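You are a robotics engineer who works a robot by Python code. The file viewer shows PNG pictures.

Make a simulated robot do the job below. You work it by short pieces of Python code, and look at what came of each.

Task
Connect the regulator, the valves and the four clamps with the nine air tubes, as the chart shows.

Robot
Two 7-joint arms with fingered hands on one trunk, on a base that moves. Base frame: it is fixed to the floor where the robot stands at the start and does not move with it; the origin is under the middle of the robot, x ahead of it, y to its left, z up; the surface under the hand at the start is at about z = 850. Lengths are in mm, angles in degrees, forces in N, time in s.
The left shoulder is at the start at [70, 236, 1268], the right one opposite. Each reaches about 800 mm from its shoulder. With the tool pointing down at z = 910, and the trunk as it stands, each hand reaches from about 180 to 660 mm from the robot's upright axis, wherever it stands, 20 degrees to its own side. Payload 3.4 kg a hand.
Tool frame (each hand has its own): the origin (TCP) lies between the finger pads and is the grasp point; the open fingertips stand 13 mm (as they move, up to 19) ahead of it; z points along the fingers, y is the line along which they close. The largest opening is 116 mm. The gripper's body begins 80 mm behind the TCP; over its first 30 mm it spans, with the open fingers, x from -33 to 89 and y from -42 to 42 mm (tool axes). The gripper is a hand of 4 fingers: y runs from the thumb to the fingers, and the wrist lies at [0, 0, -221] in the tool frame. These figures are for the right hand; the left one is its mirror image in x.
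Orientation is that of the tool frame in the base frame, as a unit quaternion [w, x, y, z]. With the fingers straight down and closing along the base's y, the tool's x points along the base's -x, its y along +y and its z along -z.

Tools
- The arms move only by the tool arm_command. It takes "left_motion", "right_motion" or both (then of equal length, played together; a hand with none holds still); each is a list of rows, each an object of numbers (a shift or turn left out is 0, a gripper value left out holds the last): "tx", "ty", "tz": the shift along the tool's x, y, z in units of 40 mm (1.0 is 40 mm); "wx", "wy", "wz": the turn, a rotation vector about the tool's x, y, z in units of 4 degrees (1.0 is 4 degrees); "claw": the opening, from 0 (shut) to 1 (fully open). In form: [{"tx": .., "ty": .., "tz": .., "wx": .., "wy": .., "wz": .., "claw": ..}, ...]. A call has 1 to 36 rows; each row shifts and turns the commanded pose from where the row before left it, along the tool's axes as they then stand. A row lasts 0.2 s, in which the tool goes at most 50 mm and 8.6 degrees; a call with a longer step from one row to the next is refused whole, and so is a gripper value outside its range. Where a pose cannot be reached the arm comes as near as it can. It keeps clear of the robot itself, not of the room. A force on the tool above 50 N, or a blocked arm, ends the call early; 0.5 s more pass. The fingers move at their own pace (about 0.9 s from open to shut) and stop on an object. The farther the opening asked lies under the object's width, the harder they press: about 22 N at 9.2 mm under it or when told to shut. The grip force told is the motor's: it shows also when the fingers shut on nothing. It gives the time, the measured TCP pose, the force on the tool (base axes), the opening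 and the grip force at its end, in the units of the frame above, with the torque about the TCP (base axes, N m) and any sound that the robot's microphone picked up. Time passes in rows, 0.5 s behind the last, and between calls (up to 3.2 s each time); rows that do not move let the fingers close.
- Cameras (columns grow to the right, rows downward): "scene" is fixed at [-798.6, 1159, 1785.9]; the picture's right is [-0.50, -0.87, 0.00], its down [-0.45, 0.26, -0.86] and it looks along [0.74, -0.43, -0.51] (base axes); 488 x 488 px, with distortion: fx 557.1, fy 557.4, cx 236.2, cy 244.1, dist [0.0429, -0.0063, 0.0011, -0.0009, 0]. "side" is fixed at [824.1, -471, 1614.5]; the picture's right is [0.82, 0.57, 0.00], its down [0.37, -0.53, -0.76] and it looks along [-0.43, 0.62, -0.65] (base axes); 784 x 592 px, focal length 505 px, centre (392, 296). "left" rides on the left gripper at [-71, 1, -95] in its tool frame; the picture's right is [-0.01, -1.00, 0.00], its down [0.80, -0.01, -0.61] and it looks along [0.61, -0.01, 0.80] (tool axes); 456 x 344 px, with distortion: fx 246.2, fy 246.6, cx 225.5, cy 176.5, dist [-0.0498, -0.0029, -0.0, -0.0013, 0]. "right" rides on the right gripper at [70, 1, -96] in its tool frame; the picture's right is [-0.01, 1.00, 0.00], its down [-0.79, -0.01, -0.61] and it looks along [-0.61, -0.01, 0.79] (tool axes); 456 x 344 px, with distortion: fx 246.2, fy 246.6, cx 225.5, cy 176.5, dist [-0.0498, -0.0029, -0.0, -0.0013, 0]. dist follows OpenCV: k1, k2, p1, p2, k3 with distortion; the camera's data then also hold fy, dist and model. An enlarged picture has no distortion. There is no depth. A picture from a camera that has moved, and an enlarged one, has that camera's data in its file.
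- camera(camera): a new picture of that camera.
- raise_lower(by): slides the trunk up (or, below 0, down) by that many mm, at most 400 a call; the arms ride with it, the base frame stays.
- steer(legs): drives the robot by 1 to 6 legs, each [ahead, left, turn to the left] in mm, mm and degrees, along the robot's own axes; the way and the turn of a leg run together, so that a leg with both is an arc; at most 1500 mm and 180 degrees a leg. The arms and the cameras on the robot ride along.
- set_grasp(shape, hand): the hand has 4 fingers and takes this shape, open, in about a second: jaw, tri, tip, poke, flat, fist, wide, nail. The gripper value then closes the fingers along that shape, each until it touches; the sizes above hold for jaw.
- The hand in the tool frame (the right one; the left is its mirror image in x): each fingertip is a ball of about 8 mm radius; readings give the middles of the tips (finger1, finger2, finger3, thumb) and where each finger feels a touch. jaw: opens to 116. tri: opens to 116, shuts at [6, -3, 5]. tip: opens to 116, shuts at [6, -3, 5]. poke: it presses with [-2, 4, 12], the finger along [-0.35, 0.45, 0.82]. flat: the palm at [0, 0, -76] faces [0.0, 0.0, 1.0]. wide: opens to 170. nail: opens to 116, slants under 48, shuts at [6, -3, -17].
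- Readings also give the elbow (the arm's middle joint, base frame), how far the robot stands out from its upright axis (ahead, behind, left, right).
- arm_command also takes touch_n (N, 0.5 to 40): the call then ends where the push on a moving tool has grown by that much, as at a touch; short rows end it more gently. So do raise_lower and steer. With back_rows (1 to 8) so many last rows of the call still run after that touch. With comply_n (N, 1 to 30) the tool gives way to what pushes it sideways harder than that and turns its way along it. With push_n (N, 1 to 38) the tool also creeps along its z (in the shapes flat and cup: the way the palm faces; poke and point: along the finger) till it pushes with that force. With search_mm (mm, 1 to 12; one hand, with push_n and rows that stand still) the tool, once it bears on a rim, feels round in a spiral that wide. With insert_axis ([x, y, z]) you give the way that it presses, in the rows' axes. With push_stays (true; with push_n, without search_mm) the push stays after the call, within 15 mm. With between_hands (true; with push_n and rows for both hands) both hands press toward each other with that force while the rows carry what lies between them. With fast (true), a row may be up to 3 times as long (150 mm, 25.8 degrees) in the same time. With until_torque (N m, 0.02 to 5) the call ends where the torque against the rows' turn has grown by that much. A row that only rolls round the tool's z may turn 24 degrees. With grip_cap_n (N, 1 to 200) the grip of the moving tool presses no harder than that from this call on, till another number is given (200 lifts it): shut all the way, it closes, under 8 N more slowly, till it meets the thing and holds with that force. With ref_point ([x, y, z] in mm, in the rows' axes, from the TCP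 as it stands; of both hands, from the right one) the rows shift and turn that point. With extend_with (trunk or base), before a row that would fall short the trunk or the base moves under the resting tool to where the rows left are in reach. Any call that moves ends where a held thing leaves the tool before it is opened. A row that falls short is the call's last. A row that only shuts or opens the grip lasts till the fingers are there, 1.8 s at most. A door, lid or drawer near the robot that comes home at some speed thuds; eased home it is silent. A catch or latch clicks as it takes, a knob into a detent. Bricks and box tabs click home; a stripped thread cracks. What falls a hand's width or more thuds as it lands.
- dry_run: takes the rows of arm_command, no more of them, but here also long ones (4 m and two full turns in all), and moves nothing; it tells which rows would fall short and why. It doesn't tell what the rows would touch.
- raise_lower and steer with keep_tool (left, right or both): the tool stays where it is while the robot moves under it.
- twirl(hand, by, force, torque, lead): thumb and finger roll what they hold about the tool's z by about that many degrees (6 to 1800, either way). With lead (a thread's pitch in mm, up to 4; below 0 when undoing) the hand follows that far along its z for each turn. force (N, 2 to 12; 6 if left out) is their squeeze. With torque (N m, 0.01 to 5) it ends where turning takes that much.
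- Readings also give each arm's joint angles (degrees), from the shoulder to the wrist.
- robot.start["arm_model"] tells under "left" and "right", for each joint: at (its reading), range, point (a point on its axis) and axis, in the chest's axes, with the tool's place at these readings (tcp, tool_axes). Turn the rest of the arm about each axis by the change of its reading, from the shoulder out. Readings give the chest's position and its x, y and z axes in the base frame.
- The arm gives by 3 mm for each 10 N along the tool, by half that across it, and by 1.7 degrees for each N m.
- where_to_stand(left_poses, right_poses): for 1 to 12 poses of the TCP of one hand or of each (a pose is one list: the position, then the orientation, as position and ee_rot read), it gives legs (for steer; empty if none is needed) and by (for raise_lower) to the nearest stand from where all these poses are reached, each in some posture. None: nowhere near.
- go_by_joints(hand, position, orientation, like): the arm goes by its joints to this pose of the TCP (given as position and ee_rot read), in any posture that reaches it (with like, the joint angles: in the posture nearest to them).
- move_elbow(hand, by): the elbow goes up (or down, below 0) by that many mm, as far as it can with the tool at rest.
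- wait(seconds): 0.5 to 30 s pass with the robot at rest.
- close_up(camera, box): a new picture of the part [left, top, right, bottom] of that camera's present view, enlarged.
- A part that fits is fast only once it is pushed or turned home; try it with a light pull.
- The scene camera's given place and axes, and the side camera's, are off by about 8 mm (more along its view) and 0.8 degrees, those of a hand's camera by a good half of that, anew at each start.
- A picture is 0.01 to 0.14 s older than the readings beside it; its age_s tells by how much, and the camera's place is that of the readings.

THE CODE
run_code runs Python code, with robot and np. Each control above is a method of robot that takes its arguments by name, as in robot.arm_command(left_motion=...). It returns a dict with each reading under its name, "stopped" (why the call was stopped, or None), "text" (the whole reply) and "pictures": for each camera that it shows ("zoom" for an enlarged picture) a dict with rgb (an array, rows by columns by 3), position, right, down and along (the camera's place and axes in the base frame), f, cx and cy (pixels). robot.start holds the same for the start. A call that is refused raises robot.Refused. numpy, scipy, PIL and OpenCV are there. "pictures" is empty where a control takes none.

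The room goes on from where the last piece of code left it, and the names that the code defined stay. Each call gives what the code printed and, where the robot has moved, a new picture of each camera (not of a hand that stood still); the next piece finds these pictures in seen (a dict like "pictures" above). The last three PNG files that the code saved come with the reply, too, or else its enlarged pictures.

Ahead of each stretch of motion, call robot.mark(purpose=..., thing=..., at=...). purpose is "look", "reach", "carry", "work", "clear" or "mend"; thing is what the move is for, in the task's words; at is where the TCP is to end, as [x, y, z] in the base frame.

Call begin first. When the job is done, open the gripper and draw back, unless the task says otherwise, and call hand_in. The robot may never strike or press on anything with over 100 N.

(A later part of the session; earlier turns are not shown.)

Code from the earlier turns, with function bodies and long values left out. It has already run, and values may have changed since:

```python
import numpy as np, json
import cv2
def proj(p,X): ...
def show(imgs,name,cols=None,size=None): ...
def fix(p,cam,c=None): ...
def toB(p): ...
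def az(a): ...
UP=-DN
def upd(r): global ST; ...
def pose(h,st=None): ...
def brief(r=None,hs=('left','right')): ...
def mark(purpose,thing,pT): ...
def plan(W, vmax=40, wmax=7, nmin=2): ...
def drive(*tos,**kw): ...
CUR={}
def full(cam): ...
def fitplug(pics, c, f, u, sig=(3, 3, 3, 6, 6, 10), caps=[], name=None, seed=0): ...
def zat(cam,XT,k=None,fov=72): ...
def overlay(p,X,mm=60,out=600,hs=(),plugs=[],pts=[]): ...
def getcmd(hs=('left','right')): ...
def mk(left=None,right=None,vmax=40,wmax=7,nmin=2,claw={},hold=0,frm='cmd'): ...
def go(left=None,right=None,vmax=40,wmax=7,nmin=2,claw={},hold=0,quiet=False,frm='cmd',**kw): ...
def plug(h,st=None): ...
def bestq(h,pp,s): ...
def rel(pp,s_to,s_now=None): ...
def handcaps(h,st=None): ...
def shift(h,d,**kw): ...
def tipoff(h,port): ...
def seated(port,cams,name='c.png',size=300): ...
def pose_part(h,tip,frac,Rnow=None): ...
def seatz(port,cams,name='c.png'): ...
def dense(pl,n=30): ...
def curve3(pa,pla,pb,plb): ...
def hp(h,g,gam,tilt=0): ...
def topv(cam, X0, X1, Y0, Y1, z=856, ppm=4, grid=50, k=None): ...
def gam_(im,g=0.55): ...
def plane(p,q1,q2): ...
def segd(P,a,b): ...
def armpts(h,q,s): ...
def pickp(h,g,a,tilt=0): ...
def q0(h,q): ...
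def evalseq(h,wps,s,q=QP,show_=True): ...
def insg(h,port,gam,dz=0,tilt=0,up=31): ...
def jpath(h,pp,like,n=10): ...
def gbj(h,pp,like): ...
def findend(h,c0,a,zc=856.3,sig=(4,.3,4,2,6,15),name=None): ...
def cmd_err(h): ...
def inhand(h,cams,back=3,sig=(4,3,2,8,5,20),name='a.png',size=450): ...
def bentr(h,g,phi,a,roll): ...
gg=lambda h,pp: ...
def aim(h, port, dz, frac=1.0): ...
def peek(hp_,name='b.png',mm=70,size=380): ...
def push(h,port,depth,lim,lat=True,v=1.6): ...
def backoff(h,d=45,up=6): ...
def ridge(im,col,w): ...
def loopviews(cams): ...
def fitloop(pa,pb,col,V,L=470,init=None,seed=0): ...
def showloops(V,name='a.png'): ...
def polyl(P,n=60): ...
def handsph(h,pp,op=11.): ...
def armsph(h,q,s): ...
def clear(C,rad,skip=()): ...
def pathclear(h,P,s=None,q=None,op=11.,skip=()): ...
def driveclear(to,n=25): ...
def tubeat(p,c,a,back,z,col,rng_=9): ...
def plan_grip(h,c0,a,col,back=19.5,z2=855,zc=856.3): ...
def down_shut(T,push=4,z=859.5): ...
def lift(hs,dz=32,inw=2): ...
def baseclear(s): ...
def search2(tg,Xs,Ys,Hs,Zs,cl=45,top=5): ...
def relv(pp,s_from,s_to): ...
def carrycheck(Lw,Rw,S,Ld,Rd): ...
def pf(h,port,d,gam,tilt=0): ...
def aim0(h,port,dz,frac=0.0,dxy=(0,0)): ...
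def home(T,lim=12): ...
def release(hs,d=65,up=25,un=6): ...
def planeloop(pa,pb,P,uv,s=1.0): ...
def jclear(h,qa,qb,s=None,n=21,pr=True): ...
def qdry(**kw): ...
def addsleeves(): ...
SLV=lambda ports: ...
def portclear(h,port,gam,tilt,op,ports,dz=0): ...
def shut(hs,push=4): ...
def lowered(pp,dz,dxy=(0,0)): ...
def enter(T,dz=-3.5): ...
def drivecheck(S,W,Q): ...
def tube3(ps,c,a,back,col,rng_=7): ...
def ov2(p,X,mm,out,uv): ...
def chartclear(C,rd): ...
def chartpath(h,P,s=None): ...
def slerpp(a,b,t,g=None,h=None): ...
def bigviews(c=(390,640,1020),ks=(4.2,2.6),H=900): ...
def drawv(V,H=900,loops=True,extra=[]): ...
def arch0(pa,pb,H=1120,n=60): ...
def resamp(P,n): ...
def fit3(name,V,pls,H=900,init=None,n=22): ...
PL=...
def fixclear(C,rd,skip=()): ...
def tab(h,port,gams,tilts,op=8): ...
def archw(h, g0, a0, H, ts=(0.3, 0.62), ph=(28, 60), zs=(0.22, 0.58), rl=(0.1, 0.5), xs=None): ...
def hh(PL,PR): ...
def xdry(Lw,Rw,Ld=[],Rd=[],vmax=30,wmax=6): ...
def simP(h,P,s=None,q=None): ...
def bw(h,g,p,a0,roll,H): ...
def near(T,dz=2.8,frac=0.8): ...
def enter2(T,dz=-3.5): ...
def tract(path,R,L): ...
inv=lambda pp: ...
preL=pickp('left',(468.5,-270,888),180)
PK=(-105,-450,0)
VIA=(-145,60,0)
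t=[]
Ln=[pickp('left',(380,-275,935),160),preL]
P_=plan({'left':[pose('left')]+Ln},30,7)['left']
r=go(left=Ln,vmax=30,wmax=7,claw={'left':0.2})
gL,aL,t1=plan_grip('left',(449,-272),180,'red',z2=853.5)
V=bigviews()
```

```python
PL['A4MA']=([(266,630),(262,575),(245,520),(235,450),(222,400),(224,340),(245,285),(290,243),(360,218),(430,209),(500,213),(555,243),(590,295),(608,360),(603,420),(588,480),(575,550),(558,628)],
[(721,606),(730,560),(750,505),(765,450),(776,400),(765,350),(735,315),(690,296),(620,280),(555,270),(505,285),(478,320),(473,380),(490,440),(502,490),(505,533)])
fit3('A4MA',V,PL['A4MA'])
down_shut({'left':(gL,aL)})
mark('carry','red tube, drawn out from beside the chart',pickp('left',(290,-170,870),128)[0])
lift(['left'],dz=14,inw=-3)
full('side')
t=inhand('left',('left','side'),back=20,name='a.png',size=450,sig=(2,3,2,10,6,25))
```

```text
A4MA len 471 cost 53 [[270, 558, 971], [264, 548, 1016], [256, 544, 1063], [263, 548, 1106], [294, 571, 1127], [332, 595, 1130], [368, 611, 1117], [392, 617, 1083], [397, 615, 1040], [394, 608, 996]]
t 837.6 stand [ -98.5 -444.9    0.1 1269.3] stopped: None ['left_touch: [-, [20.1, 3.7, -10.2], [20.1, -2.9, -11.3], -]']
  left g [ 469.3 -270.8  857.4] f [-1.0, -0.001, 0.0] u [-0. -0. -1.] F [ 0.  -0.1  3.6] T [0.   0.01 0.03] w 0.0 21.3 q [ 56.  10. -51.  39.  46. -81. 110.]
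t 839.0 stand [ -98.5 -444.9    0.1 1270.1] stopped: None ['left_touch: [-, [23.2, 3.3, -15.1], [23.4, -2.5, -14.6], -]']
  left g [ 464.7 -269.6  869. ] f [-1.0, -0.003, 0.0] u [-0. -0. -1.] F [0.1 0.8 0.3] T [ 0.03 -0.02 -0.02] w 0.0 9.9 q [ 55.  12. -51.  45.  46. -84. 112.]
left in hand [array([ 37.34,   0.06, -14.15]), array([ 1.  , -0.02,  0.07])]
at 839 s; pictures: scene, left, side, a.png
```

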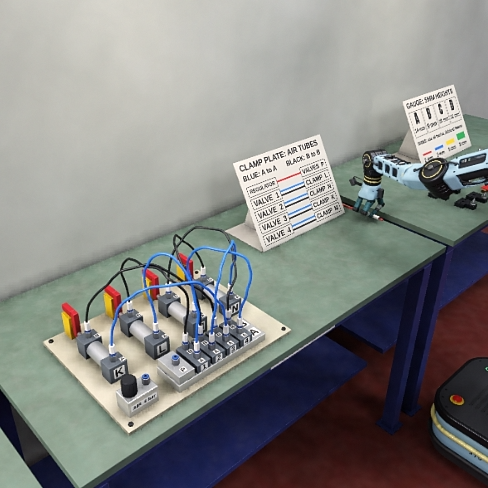

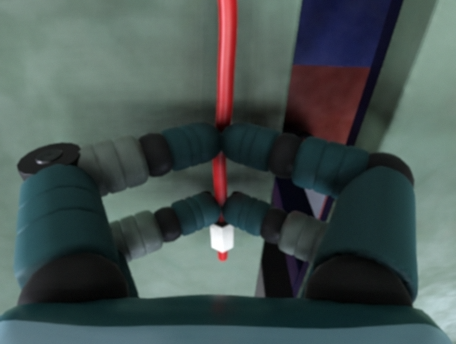

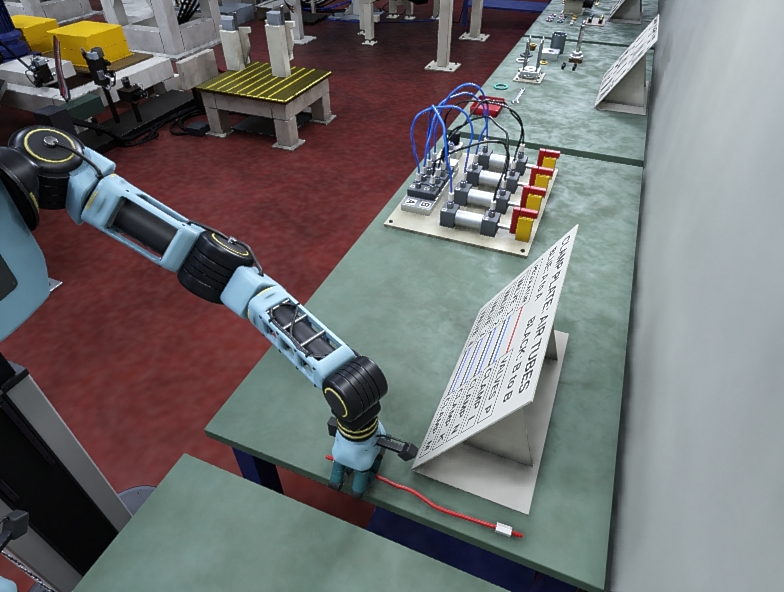

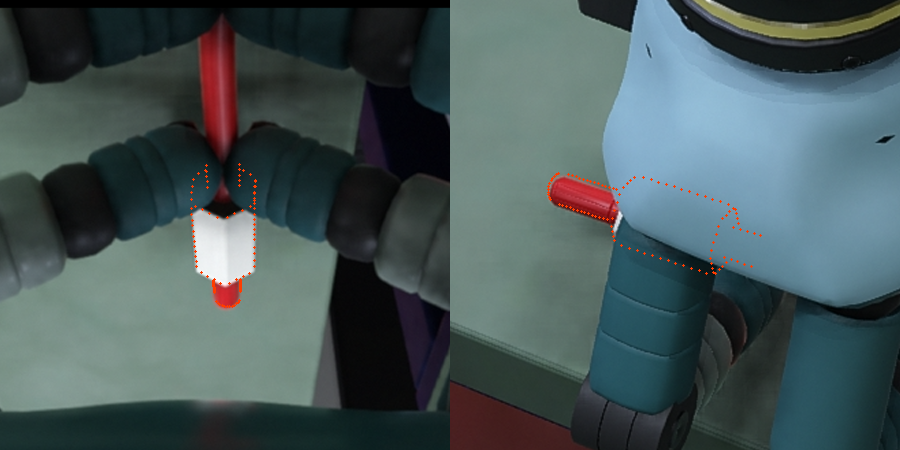

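```python
path=[(465,-270),(360,-252),(295,-185),(280,-100),(285,-10)]
Lw=[]
for i in range(1,len(path)):
    R_,a_=tract(path[:i+1],(717,-270),252); Lw.append(pickp('left',(*path[i],869),a_+180)); print(path[i],R_,a_)
x=xdry(Lw,None,vmax=22,wmax=5); print(x)
P_=plan({'left':[pose('left')]+Lw},22,5)['left']; print(simP('left',P_)[::4].round())
S2=(-105,-190,0)
print(bestq('right',pickp('right',(425,-190,857),-52),(*S2,1270)),bestq('left',Lw[-1],(*S2,1270)),baseclear(S2))
if x[1]=='ok':
    r=go(left=Lw,vmax=22,wmax=5)
    full('side'); show([topv('side',230,600,-310,40,856,2.2,50)],'a.png')
```

```text
(360, -252) [ 612. -267.] -3
(295, -185) [ 538. -253.] -16
(280, -100) [ 494. -233.] -32
(285, -10) [ 453. -198.] -48
(19, 'ok')
[[ 54.  13. -51.  45.  46. -84. 113.]
 [ 43.  27. -52.  76.  48. -89. 123.]
 [ 33.  44. -53.  99.  52. -88. 123.]
 [ 28.  61. -53. 107.  59. -79. 105.]
 [ 27.  72. -53. 102.  68. -71.  77.]]
(18.89296225701331, array([ 62.49,  -4.11, -83.86,  43.72,  64.98, -75.98,  11.48]), array([ 204.02, -379.82, 1148.14])) (32.74822092910033, array([ 46.75,  45.19, -74.73, 105.87,  57.13, -82.25, 100.81]), array([ 122.43,  218.84, 1131.25])) 75
t 843.8 stand [ -98.5 -444.9    0.1 1270.7] stopped: None ['left_touch: [-, [22.9, 3.6, -15.2], [22.2, -2.1, -15.0], -]']
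  left g [283.8 -10.3 869.1] f [-0.671, 0.741, 0.006] u [-0.01  0.   -1.  ] F [-0.2  0.5 -0.3] T [ 0.    0.02 -0.01] w 0.0 9.5 q [ 18.  72. -41.  97.  69. -72.  61.]
at 844 s; pictures: scene, left, side, a.png
```

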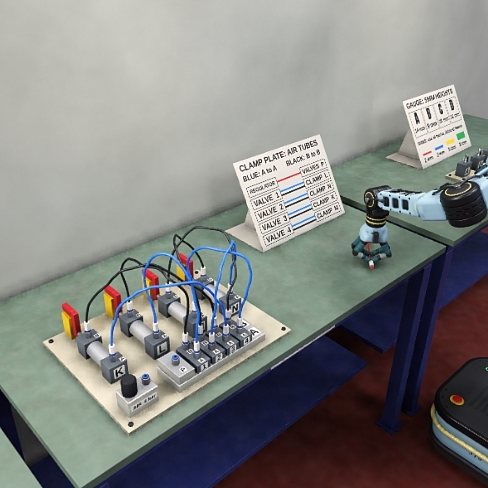

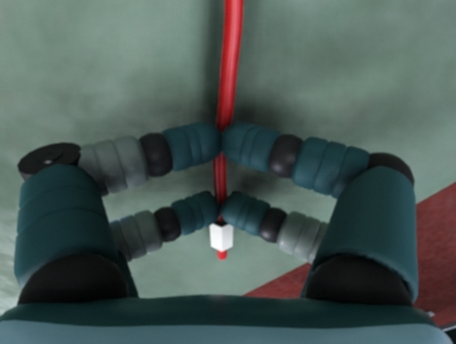

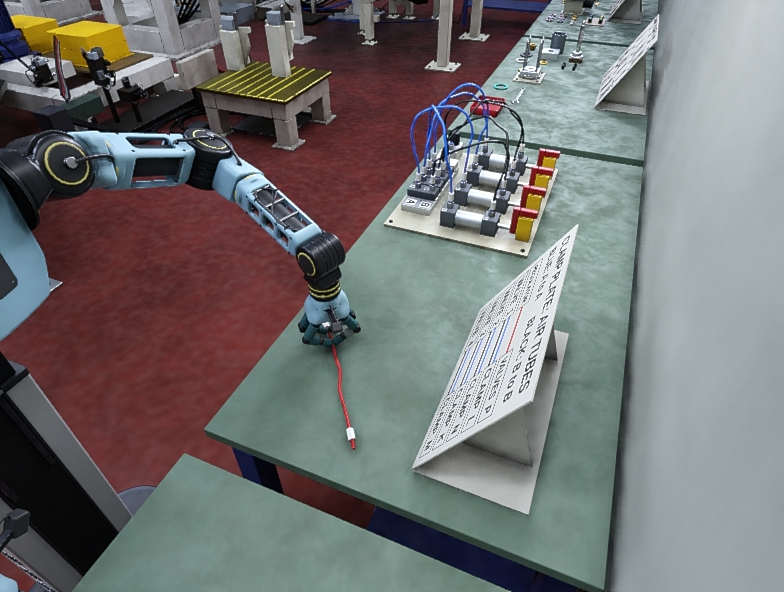

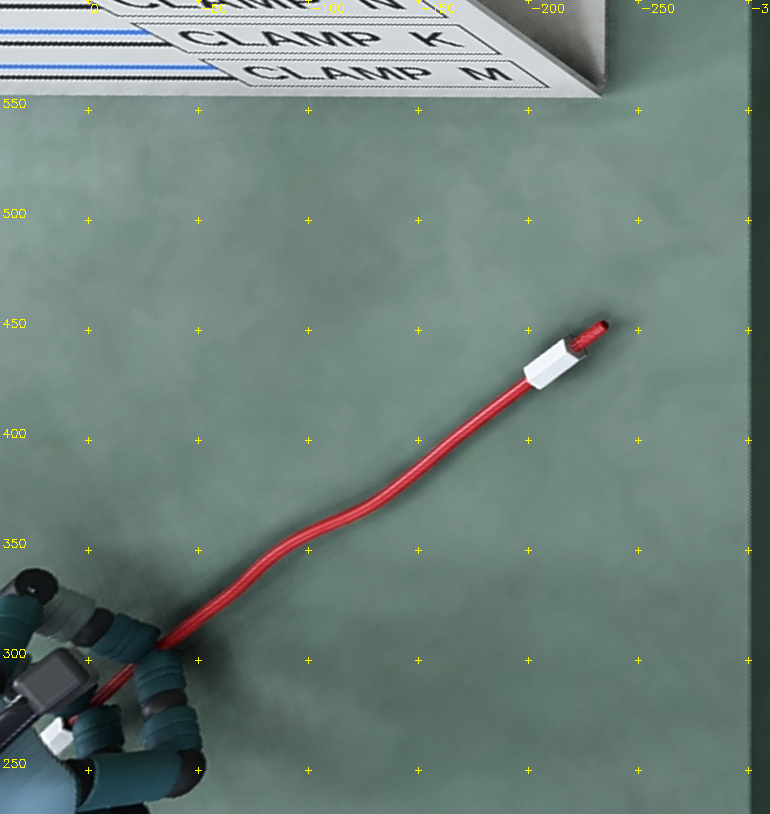

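```python
S2=(-100,-165,0)
preR=pickp('right',(426,-198.5,888),-54)
mark('reach','red tube, far end',preR[0])
drive(S2,keep_tool='left')
Rn=[pickp('right',(385,-265,930),-62),preR]
print(xdry(None,Rn+[pickp('right',(423.5,-195,857),-54)],vmax=30,wmax=7)); P_=plan({'right':[pose('right')]+Rn},30,7)['right']; chartpath('right',P_); print(hh([pose('left')]*len(P_),P_),hh([pose('left')],[pickp('right',(423.5,-195,857),-54)]))
```

```text
t 850.0 stand [-108.4 -168.     0.1 1270. ] stopped: None ['left_touch: [-, [22.4, 2.6, -14.9], [22.8, -2.6, -14.9], -]']
  left g [285.3 -11.7 869.9] f [-0.67, 0.742, -0.003] u [ 0. -0. -1.] F [ 0.3 -0.3 -0.1] T [-0.02  0.   -0.02] w 0.0 10.1 q [ 32.  36. -56. 105.  45. -93.  96.]
  right g [ 225.6 -390.5  957.6] f [0.171, -0.985, -0.002] u [-0.  0. -1.] F [-0.3 -0.5 -0.3] T [-0.01 -0.05 -0.01] w 23.2 0.0 q [ 29.  59. -49. 134.  60. -98.  52.]
(13, 'ok')
right chart hand 97 arm 202
18 13
at 850 s; pictures: scene, right, side
```

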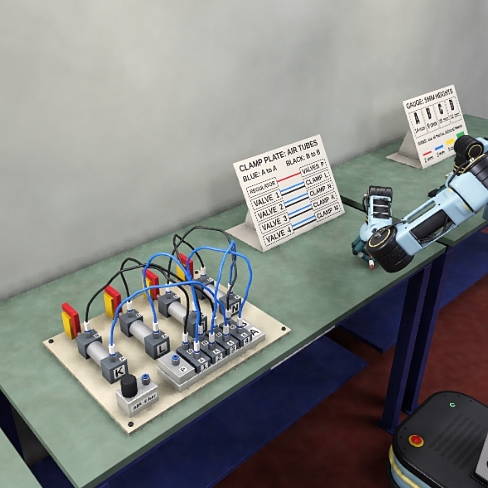

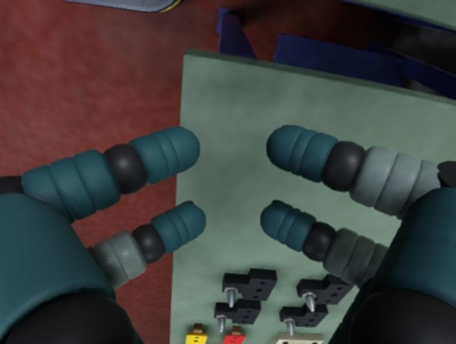

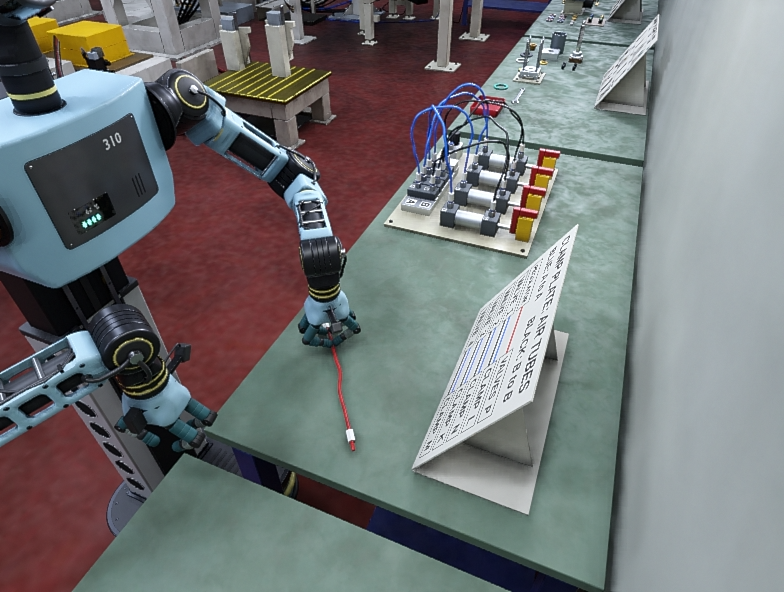

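```python
preR=pickp('right',(429,-203,888),-54); Rn=[pickp('right',(385,-270,930),-62),preR]
r=go(right=Rn,vmax=28,wmax=7)
gR,aR,t2=plan_grip('right',(436,-213),-54,'red',z2=854)
full('side'); c_=gR+az(aR)*19.5
ps=[zat('right',c_,fov=100),zat('side',c_,fov=100)]
cc,ff,uu,ti=fitplug(ps,c_,az(aR),UP,sig=(2,2,2,3,3,20),caps=handcaps('right')); print(cc,ff)
show([t2]+[overlay(p,cc,90,600,plugs=[(cc,ff,uu)]) for p in ps[1:]],'c.png')
print(hh([pose('left')],[pickp('right',(gR[0],gR[1],857),aR)]))
```

```text
t 853.8 stand [-108.4 -168.1    0.1 1271.3] stopped: None ['left_touch: [-, [23.2, 3.3, -15.1], [23.0, -1.9, -14.4], -]']
  right g [ 428.4 -201.4  888.4] f [0.59, -0.808, 0.003] u [ 0. -0. -1.] F [0.2 0.2 0.4] T [ 0.03 -0.01  0.01] w 23.2 0.2 q [ 55.   4. -65.  60.  49. -88.  12.]
right sleeve [ 437.4 -217.2  856.4] az -54.1 fz 0.02
  grip [ 426.  -201.4  856.4] [ 403.4 -170.8  854. ] az 306.4 0.89
[ 436.75 -215.94  857.91] [ 0.59 -0.81 -0.  ]
20
at 854 s; pictures: scene, right, side, c.png
```

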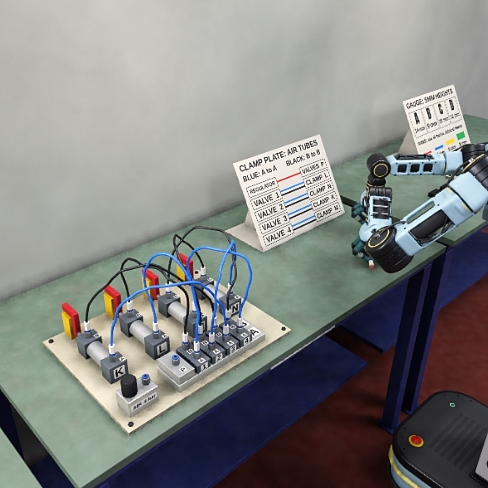

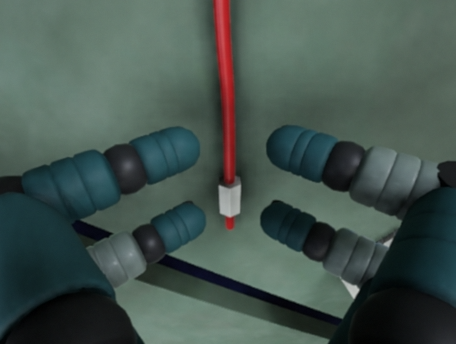

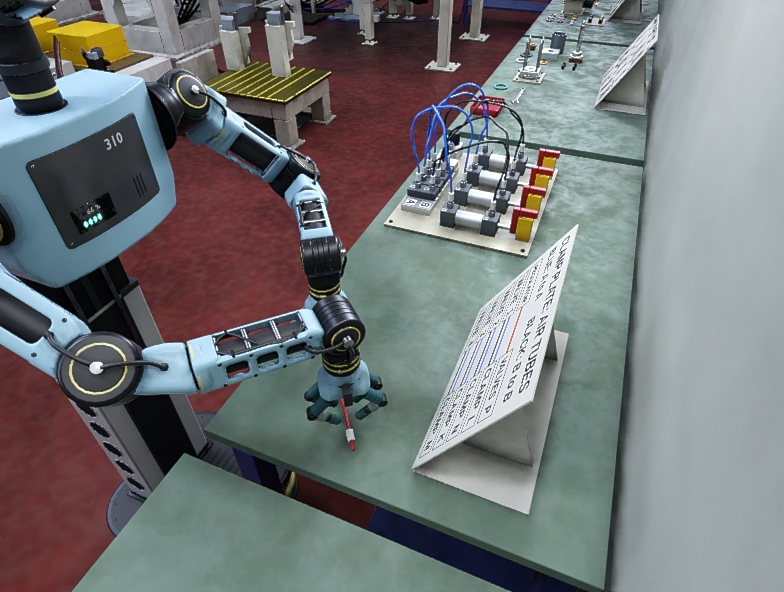

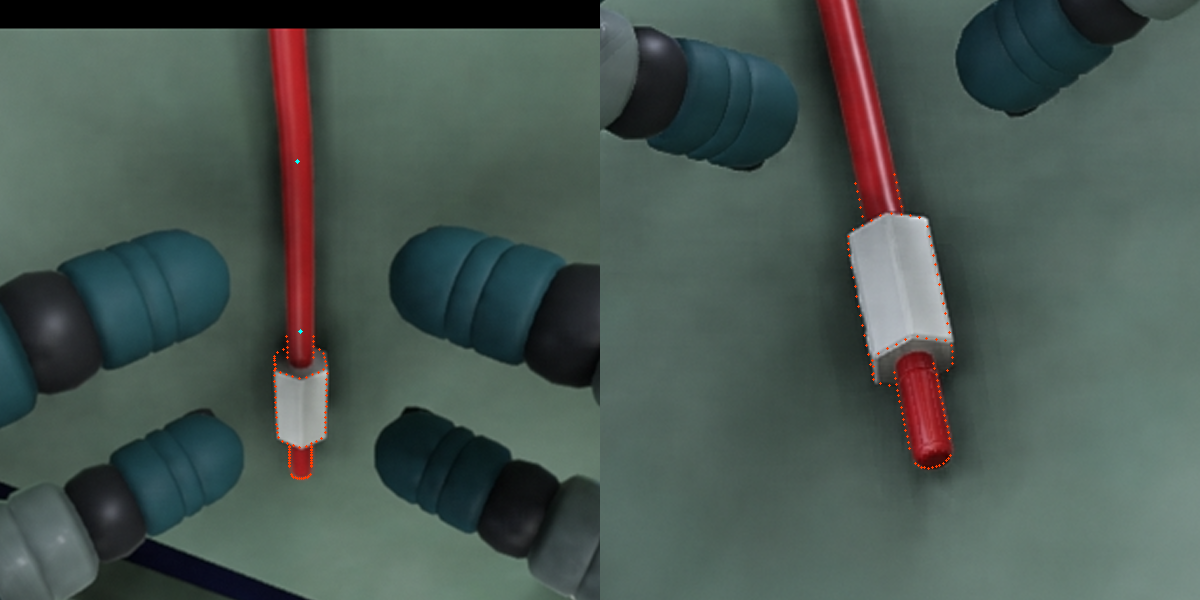

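```python
down_shut({'right':(gR-az(aR)*0.6,aR)})
mark('carry','red tube to the regulator and valves P',pose('right')[0]+[0,0,32])
C=getcmd(['left','right'])
go(left=[(C['left'][0]+[0,0,20],C['left'][1])],right=[(C['right'][0]+[0,0,33]-plug('right')[1]*2,C['right'][1])],vmax=9)
full('side');full('scene')
t=inhand('right',('right','side'),back=20,name=None,size=400,sig=(2,3,2,10,6,25))
t+=inhand('left',('left','scene'),back=19,name=None,size=400,sig=(2,3,2,10,6,25))
show(t,'a.png')
```

```text
t 857.3 stand [-108.4 -168.2    0.1 1270.2] stopped: None ['left_touch: [-, [22.9, 2.5, -14.7], [22.6, -1.7, -15.0], -]', 'right_touch: [[20.8, 5.8, -8.8], [-16.4, 5.1, -8.7], [-16.9, -5.9, -7.4], [20.6, -4.1, -8.3]]']
  right g [ 425.1 -201.1  857.6] f [0.595, -0.804, 0.004] u [ 0. -0. -1.] F [-0.2 -0.1  3.8] T [-0.03  0.02 -0.01] w 0.0 22.1 q [ 53.   2. -66.  55.  48. -84.  10.]
t 859.1 stand [-108.4 -168.1    0.1 1270.5] stopped: None ['left_touch: [-, [23.6, 2.2, -14.9], [23.0, -1.9, -14.7], -]', 'right_touch: [-, [-22.9, 3.4, -16.3], [-23.0, -2.9, -16.3], -]']
  left g [285.5 -11.2 888.8] f [-0.673, 0.74, -0.003] u [ 0. -0. -1.] F [-0.9  0.8 -0.5] T [ 0.01 -0.04  0.02] w 0.0 10.1 q [ 32.  36. -55. 108.  47. -96.  97.]
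  right g [ 425.3 -198.4  888.6] f [0.595, -0.804, 0.004] u [ 0. -0. -1.] F [ 0.8 -0.8  0.3] T [ 0.02  0.01 -0.01] w 0.0 9.9 q [ 54.   4. -65.  61.  49. -89.  12.]
right in hand [array([-38.39,  -1.87, -15.26]), array([-1.  , -0.02,  0.06])]
left in hand [array([ 38.42,   0.19, -13.21]), array([ 1.  , -0.02,  0.05])]
at 859 s; pictures: scene, right, left, side, a.png
```

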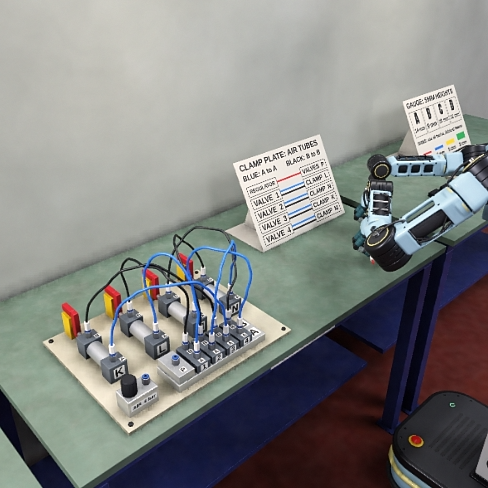

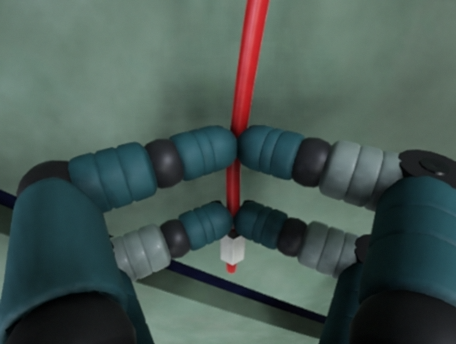

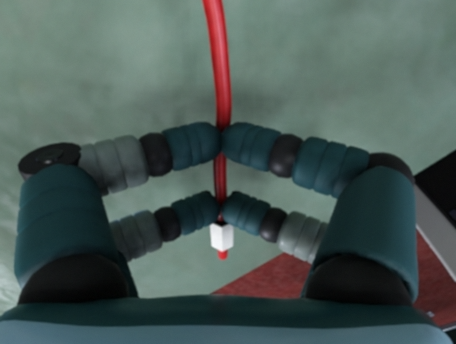

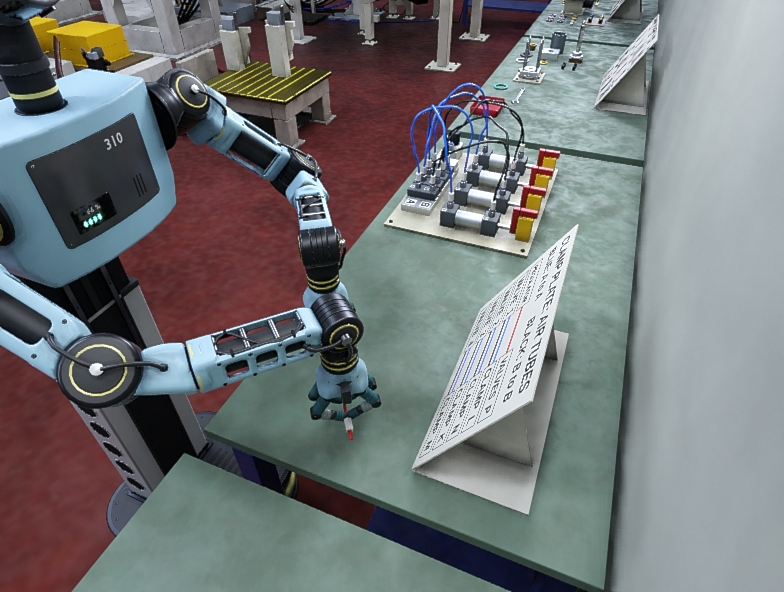

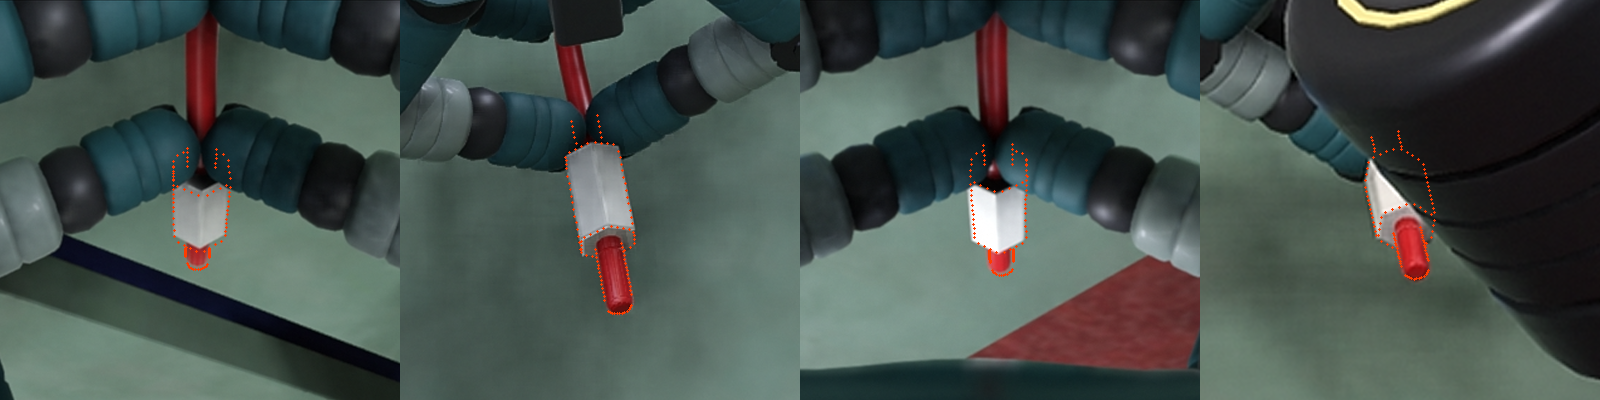

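```python
tg=[('left',insg('left','G',148,0,6)),('right',hp('right',(225,740,972),202)),('right',insg('right','P',152,0,3))]
print(hh([tg[0][1]],[tg[1][1]]), clear(*handsph('right',tg[1][1],0)), fixclear(*handsph('right',tg[1][1],0)))
out=search2(tg,(-260,-215,-170),(850,920,990),(-45,-33,-20),(1340,1270),top=8)
```

```text
27 (37, 'A1LA', [272.0, 688.0, 1011.0], 31) (37, 'A1', 12)
31 (-215, 990, -20, 1270) base 150 [([20, 25, -65, 102, 126, 51, -3], [56, 1240, 1033]), ([-5, 28, -24, 106, 116, -14, -3], [-268, 632, 1021]), ([13, 8, -51, 89, 110, 58, -3], [-163, 700, 1007])]
31 (-170, 990, -20, 1270) base 106 [([12, 23, -64, 107, 120, 53, -6], [66, 1243, 1018]), ([-16, 29, -18, 113, 118, -16, -7], [-268, 639, 1028]), ([3, 10, -47, 99, 105, 56, -6], [-167, 706, 998])]
28 (-170, 990, -33, 1270) base 90 [([-11, 23, -41, 116, 111, 47, -10], [41, 1239, 1012]), ([3, 25, -36, 103, 112, -17, 0], [-269, 649, 1017]), ([18, 6, -64, 87, 112, 58, -2], [-164, 701, 1012])]
27 (-260, 990, -20, 1270) base 195 [([24, 25, -62, 96, 128, 45, -1], [26, 1232, 1040]), ([5, 24, -27, 97, 114, -14, 0], [-268, 635, 1018]), ([22, 4, -52, 77, 112, 57, 0], [-165, 706, 1022])]
26 (-170, 920, -20, 1270) base 104 [([-5, 30, -48, 117, 115, 42, -8], [10, 1230, 1022]), ([-13, 27, -31, 116, 112, -4, -6], [-257, 579, 1021]), ([6, 3, -56, 92, 101, 64, -5], [-143, 667, 999])]
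24 (-215, 920, -20, 1270) base 149 [([4, 33, -49, 112, 122, 41, -5], [5, 1227, 1031]), ([-1, 27, -37, 108, 110, -1, 0], [-253, 565, 1018]), ([16, 1, -59, 82, 108, 66, -2], [-139, 663, 1012])]
23 (-215, 990, -33, 1270) base 135 [([-5, 25, -38, 113, 117, 44, -9], [23, 1234, 1015]), ([10, 20, -38, 94, 110, -18, 2], [-270, 653, 1015]), ([26, 0, -66, 75, 115, 57, 2], [-164, 707, 1029])]
20 (-170, 990, -20, 1340) base 106 [([-6, 8, -44, 92, 92, 32, 4], [-25, 1208, 1066]), ([-17, 15, -12, 98, 121, -30, -23], [-256, 698, 1077]), ([-6, -3, -33, 83, 78, 42, 12], [-180, 772, 1066])]
at 859 s; pictures: none, as the robot has not moved
```

```python
def pairw(c,beta,phi,rl,rr,zl=0):
    # symmetric arch: centre c, beta = direction right->left, phi = bend of each end, rl/rr = rolls toward the robot's side
    p=np.radians(max(phi,1e-3)); span=76*np.cos(p)+158*np.sin(p)/p+ (8 if phi>80 else 0)
    c=np.array(c,float)
    def one(h,a,roll):
        cs=[bentr(h,c+az(a)*span/2,phi,a,s*roll) for s in (1,-1)]
        return max(cs,key=lambda q:q[1][:,2]@az(beta-90))
    return one('left',beta,rl),one('right',beta+180,rr)
gl,gr=plug('left')[0],plug('right')[0]; print(gl,gr)
HLw=hp('left',(240,845,1015),148,6); HRw=hp('right',(187,751,1015),202)
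Ld=[pf('left','G',(0,0,9),148,3)]; Rd=[hp('right',(225,740,982),202)]
RP=[hp('right',(250,752,990),175),pf('right','P',(0,0,9),152,0)]
def trial(S,ws,pr=True):
    hl,hr=rel(HLw,S),rel(HRw,S); cH=(gg('left',hl)+gg('right',hr))/2; c0=(gl+gr)/2; bH=np.degrees(np.arctan2(*(gg('left',hl)-gg('right',hr))[1::-1])); b0=126.8
    Lw=[];Rw=[]
    for t,tb,z,phi,rl,rr in ws:
        c=c0*(1-t)+cH*t; c[2]=z; a,b=pairw(c,b0+(bH-b0)*tb,phi,rl,rr); Lw.append(a); Rw.append(b)
    Lw.append(hl); Rw.append(hr)
    rows,P=mk(left=Lw,right=Rw,vmax=30,wmax=6)
    x=xdry(Lw,Rw,[rel(p,S) for p in Ld*3],[rel(p,S) for p in Rd+RP])
    QL=simP('left',P['left']+[rel(p,S) for p in Ld]); QR=simP('right',P['right']+plan({'right':[hr]+[rel(p,S) for p in Rd+RP]},15,5)['right'])
    n=len(P['right'])
    if pr: print(S,x,'hh',hh(P['left'],P['right']),'\n  L',QL[::4,4:].round().astype(int).tolist(),QL[-1].round(),'\n  R',QR[:n:4,4:].round().astype(int).tolist(),QR[n-1].round(),QR[-1].round())
    return Lw,Rw,P
ws=[(.25,.25,925,30,12,6),(.62,.62,975,65,45,24)]
for S in ((-200,990,-20),(-215,900,-18),(-215,860,-10),(-180,1000,-38)): trial(S,ws)
```

```text
[285.5  -11.19 888.75] [ 425.29 -198.39  888.57]
(-200, 990, -20) (23, 'ok') hh 16 
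  L [[48, -95, 97], [46, -78, 94], [37, -55, 93], [13, -39, 105], [-10, -28, 109], [-31, -26, 110], [-46, -15, 118]] [-16. -12. -25. 108. -46. -15. 118.] 
  R [[50, -87, 11], [65, -85, 14], [80, -76, 17], [88, -60, 22], [94, -40, 22], [93, -19, 24]] [-16.  34. -19. 123.  93. -11.  22.] [ -6. -11. -28.  97. -86. -35. 161.]
(-215, 900, -18) (23, 'ok') hh 16 
  L [[48, -95, 97], [47, -77, 93], [40, -51, 91], [18, -31, 105], [-3, -21, 109], [-15, -22, 106], [-21, -15, 106]] [-19.   2. -19. 117. -21. -15. 106.] 
  R [[50, -87, 11], [64, -84, 15], [78, -75, 20], [82, -57, 28], [80, -35, 35], [54, -18, 52]] [-18.  18. -27. 124.  45. -12.  53.] [ -7. -23. -31.  87.  76.  40. -10.]
(-215, 860, -10) (24, 'ok') hh 16 
  L [[48, -95, 97], [48, -77, 92], [43, -52, 87], [27, -31, 96], [10, -17, 101], [0, -21, 100], [-9, -20, 98]] [-14.   8. -23. 116.  -8. -15.  98.] 
  R [[50, -87, 11], [64, -84, 16], [77, -75, 22], [79, -55, 32], [75, -32, 41], [44, -19, 60], [30, -10, 59]] [-27.  12. -24. 128.  30. -10.  59.] [ -2. -15. -38.  89.  85.  56. -11.]
(-180, 1000, -38) (22, 'ok') hh 16 
  L [[48, -95, 97], [45, -77, 96], [31, -52, 102], [-6, -37, 124], [-33, -30, 128], [-59, -22, 132]] [-29.  -9. -16. 122. -69. -18. 142.] 
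  R [[50, -87, 11], [65, -85, 12], [80, -77, 13], [88, -63, 18], [91, -46, 21], [88, -28, 24]] [  1.  23. -33. 112.  88. -24.  23.] [  0. -15. -40.  85. -85. -31. 162.]
at 859 s; pictures: scene, side
```

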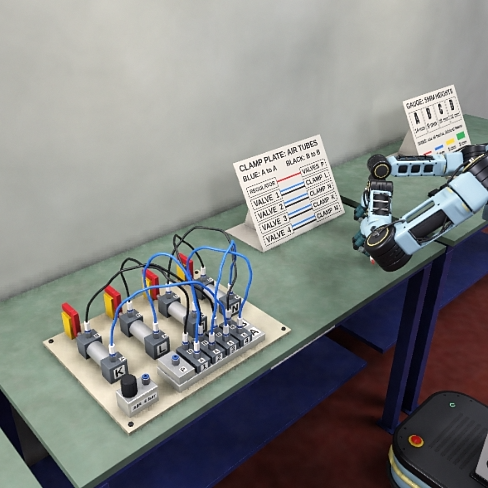

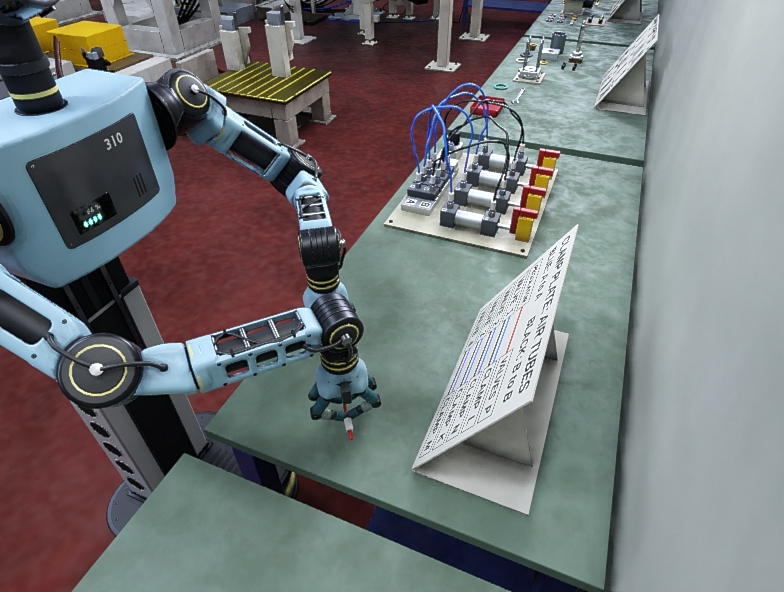

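```python
S=(-215,880,-14)
Lw,Rw,P=trial(S,ws)
print([hh([a],[b]) for a,b in zip(P['left'],P['right'])])
up_=lambda h,p:gg(h,p)+38*p[1][:,0]*(1 if h=='right' else -1)
print('upper pinch span',[round(np.linalg.norm(up_('left',a)-up_('right',b))) for a,b in zip(P['left'],P['right'])])
print('low',[round(min((handsph(h,p,0)[0][:,2]-handsph(h,p,0)[1]).min() for p in P[h])) for h in P])
for h in P: chartpath(h,P[h])
Q={h:simP(h,P[h])[-1] for h in P}
drivecheck(S,{'left':Lw[-1],'right':Rw[-1]},Q)
```

```text
(-215, 880, -14) (24, 'ok') hh 16 
  L [[48, -95, 97], [47, -77, 93], [42, -52, 88], [24, -32, 100], [4, -18, 105], [-6, -22, 103], [-16, -20, 102]] [-17.   5. -21. 117. -14. -15. 102.] 
  R [[50, -87, 11], [64, -84, 16], [77, -76, 21], [81, -57, 30], [79, -36, 37], [52, -19, 55], [37, -11, 56]] [-22.  15. -25. 126.  37. -11.  56.] [ -2. -15. -38.  88.  87.  53. -11.]
[16, 21, 33, 48, 65, 81, 99, 115, 127, 129, 125, 120, 116, 108, 101, 94, 85, 74, 64, 54, 46, 38, 32, 29, 26]
upper pinch span [158, 157, 156, 155, 154, 153, 152, 151, 148, 146, 142, 139, 136, 133, 130, 127, 125, 122, 119, 117, 114, 112, 110, 109, 108]
low [883, 881]
left chart hand 205 arm 304
right chart hand 98 arm 203
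 drive left (-9, 'A4MA', [256.0, 544.0, 1057.0], 12, 0.63) [[358.0, -97.0], [325.0, 57.0], [298.0, 211.0], [278.0, 366.0], [264.0, 522.0], [256.0, 679.0], [255.0, 836.0]]
 drive right (45, 'A4MA', [256.0, 544.0, 1057.0], 27, 0.8) [[325.0, -186.0], [289.0, -32.0], [258.0, 124.0], [234.0, 281.0], [217.0, 439.0], [206.0, 598.0], [201.0, 757.0]]
 base 78
at 859 s; pictures: scene, side
```

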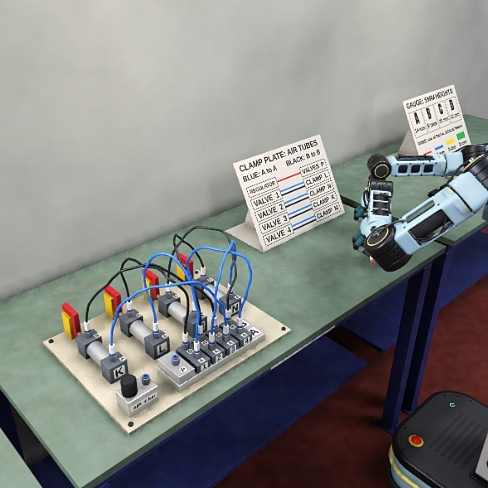

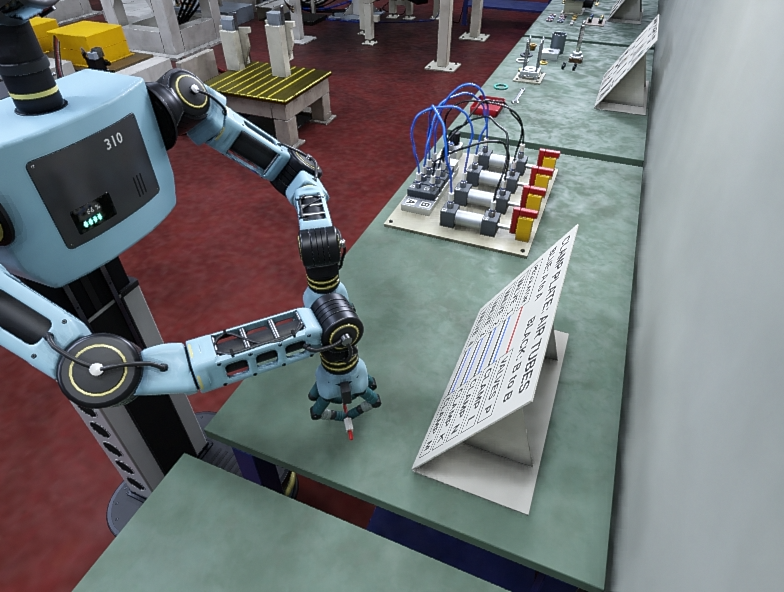

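```python
S=(-262,885,-14)
HLw=hp('left',(190,850,1015),148,6); HRw=hp('right',(137,756,1015),202)
Lw,Rw,P=trial(S,ws)
Q={h:simP(h,P[h])[-1] for h in P}
drivecheck(S,{'left':Lw[-1],'right':Rw[-1]},Q)
for h,pp in (('left',Ld[0]),('right',Rd[0]),('right',RP[-1])): print(bestq(h,pp,(*S,1270))[:2])
```

```text
(-262, 885, -14) (24, 'ok') hh 16 
  L [[48, -95, 97], [47, -77, 93], [42, -52, 88], [24, -32, 100], [4, -18, 105], [-7, -22, 103], [-16, -20, 102]] [ -7.   6. -21. 109. -10. -16. 103.] 
  R [[50, -87, 11], [64, -84, 16], [77, -76, 21], [81, -57, 30], [79, -35, 37], [52, -19, 55], [37, -11, 56]] [-23.  16. -25. 126.  37. -11.  56.] [ 10. -14. -39.  77.  93.  55.  -9.]
 drive left (17, 'A4MA', [256.0, 544.0, 1057.0], 14, 0.6) [[355.0, -97.0], [314.0, 56.0], [279.0, 211.0], [251.0, 367.0], [229.0, 524.0], [214.0, 682.0], [205.0, 841.0]]
 drive right (86, 'A4MA', [255.0, 544.0, 1065.0], 27, 0.8) [[323.0, -187.0], [278.0, -32.0], [240.0, 124.0], [208.0, 282.0], [182.0, 441.0], [164.0, 601.0], [151.0, 762.0]]
 base 78
(31.348697764228888, array([ 24.14,  39.81, -62.43, 108.96, 132.65,  40.58,  -0.22]))
(38.39067691625368, array([  9.09,  30.42, -46.29, 105.61, 114.13,  11.45,   3.34]))
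(22.19464964537265, array([ 26.65,  -0.81, -61.54,  77.15, 117.06,  73.51,  -3.57]))
at 859 s; pictures: scene, side
```

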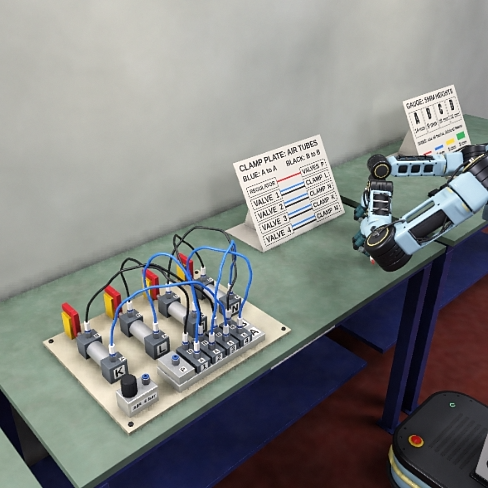

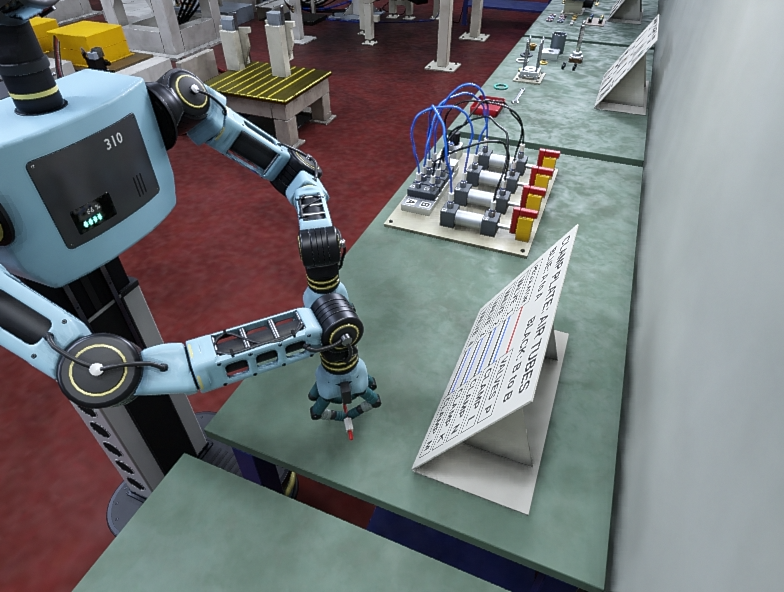

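```python
S=(-275,885,-14)
HLw=hp('left',(165,853,1015),148,6); HRw=hp('right',(112,759,1015),202)
Lw,Rw,P=trial(S,ws)
Q={h:simP(h,P[h])[-1] for h in P}
drivecheck(S,{'left':Lw[-1],'right':Rw[-1]},Q)
x=xdry(Lw,Rw,[rel(p,S) for p in Ld*3],[rel(p,S) for p in Rd+RP])
if x[1]=='ok':
    mark('carry','red tube to the regulator and valves P',Ld[-1][0])
    r=go(left=Lw,right=Rw,vmax=30,wmax=6)
    full('side');full('scene')
    t=inhand('right',('right','side','scene'),back=20,name=None,size=400,sig=(2,3,2,8,6,25))
    t+=inhand('left',('left','side','scene'),back=19,name=None,size=400,sig=(2,3,2,8,6,25))
    show(t,'a.png',cols=3)
```

```text
(-275, 885, -14) (24, 'ok') hh 16 
  L [[48, -95, 97], [47, -77, 93], [42, -52, 89], [22, -32, 101], [1, -18, 107], [-9, -21, 104], [-18, -19, 102]] [ -4.   7. -21. 107. -10. -16. 104.] 
  R [[50, -87, 11], [64, -84, 16], [77, -75, 21], [80, -57, 31], [78, -34, 38], [50, -18, 56], [37, -10, 56]] [-26.  16. -26. 128.  37. -10.  56.] [ 13. -15. -39.  73.  94.  55.  -8.]
 drive left (36, 'A4MA', [255.0, 544.0, 1065.0], 14, 0.6) [[343.0, -97.0], [300.0, 56.0], [263.0, 212.0], [232.0, 368.0], [208.0, 526.0], [191.0, 685.0], [180.0, 844.0]]
 drive right (108, 'A4MA', [255.0, 544.0, 1065.0], 27, 0.77) [[310.0, -187.0], [263.0, -32.0], [223.0, 125.0], [189.0, 283.0], [162.0, 443.0], [141.0, 603.0], [126.0, 765.0]]
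 base 78
t 865.0 stand [-108.4 -168.1    0.1 1270.5] stopped: None ['left_touch: [-, [23.0, 3.6, -14.8], [23.0, -1.7, -13.6], -]', 'right_touch: [-, [-23.5, 2.8, -15.9], [-23.4, -3.0, -14.8], -]']
  left g [ 326.7  -93.5 1014.5] f [-0.101, 0.034, -0.994] u [ 0.95 -0.31 -0.11] F [ 0.3 -0.2 -0.3] T [-0.01 -0.02  0.01] w 0.0 9.9 q [-29.   8. -24. 132. -22. -19. 106.]
  right g [ 296.1 -197.5 1015.9] f [0.0, -0.001, -1.0] u [ 0.81  0.59 -0.  ] F [ 0.4 -0.5 -0.9] T [-0.02  0.01  0.04] w 0.0 10.1 q [-29.  12. -23. 129.  52. -13.  37.]
right in hand [array([-40.47,  -0.82, -11.99]), array([-1.  , -0.  ,  0.05])]
left in hand [array([ 37.42,  -0.21, -13.66]), array([ 1.  , -0.07,  0.06])]
at 865 s; pictures: scene, right, left, side, a.png
```

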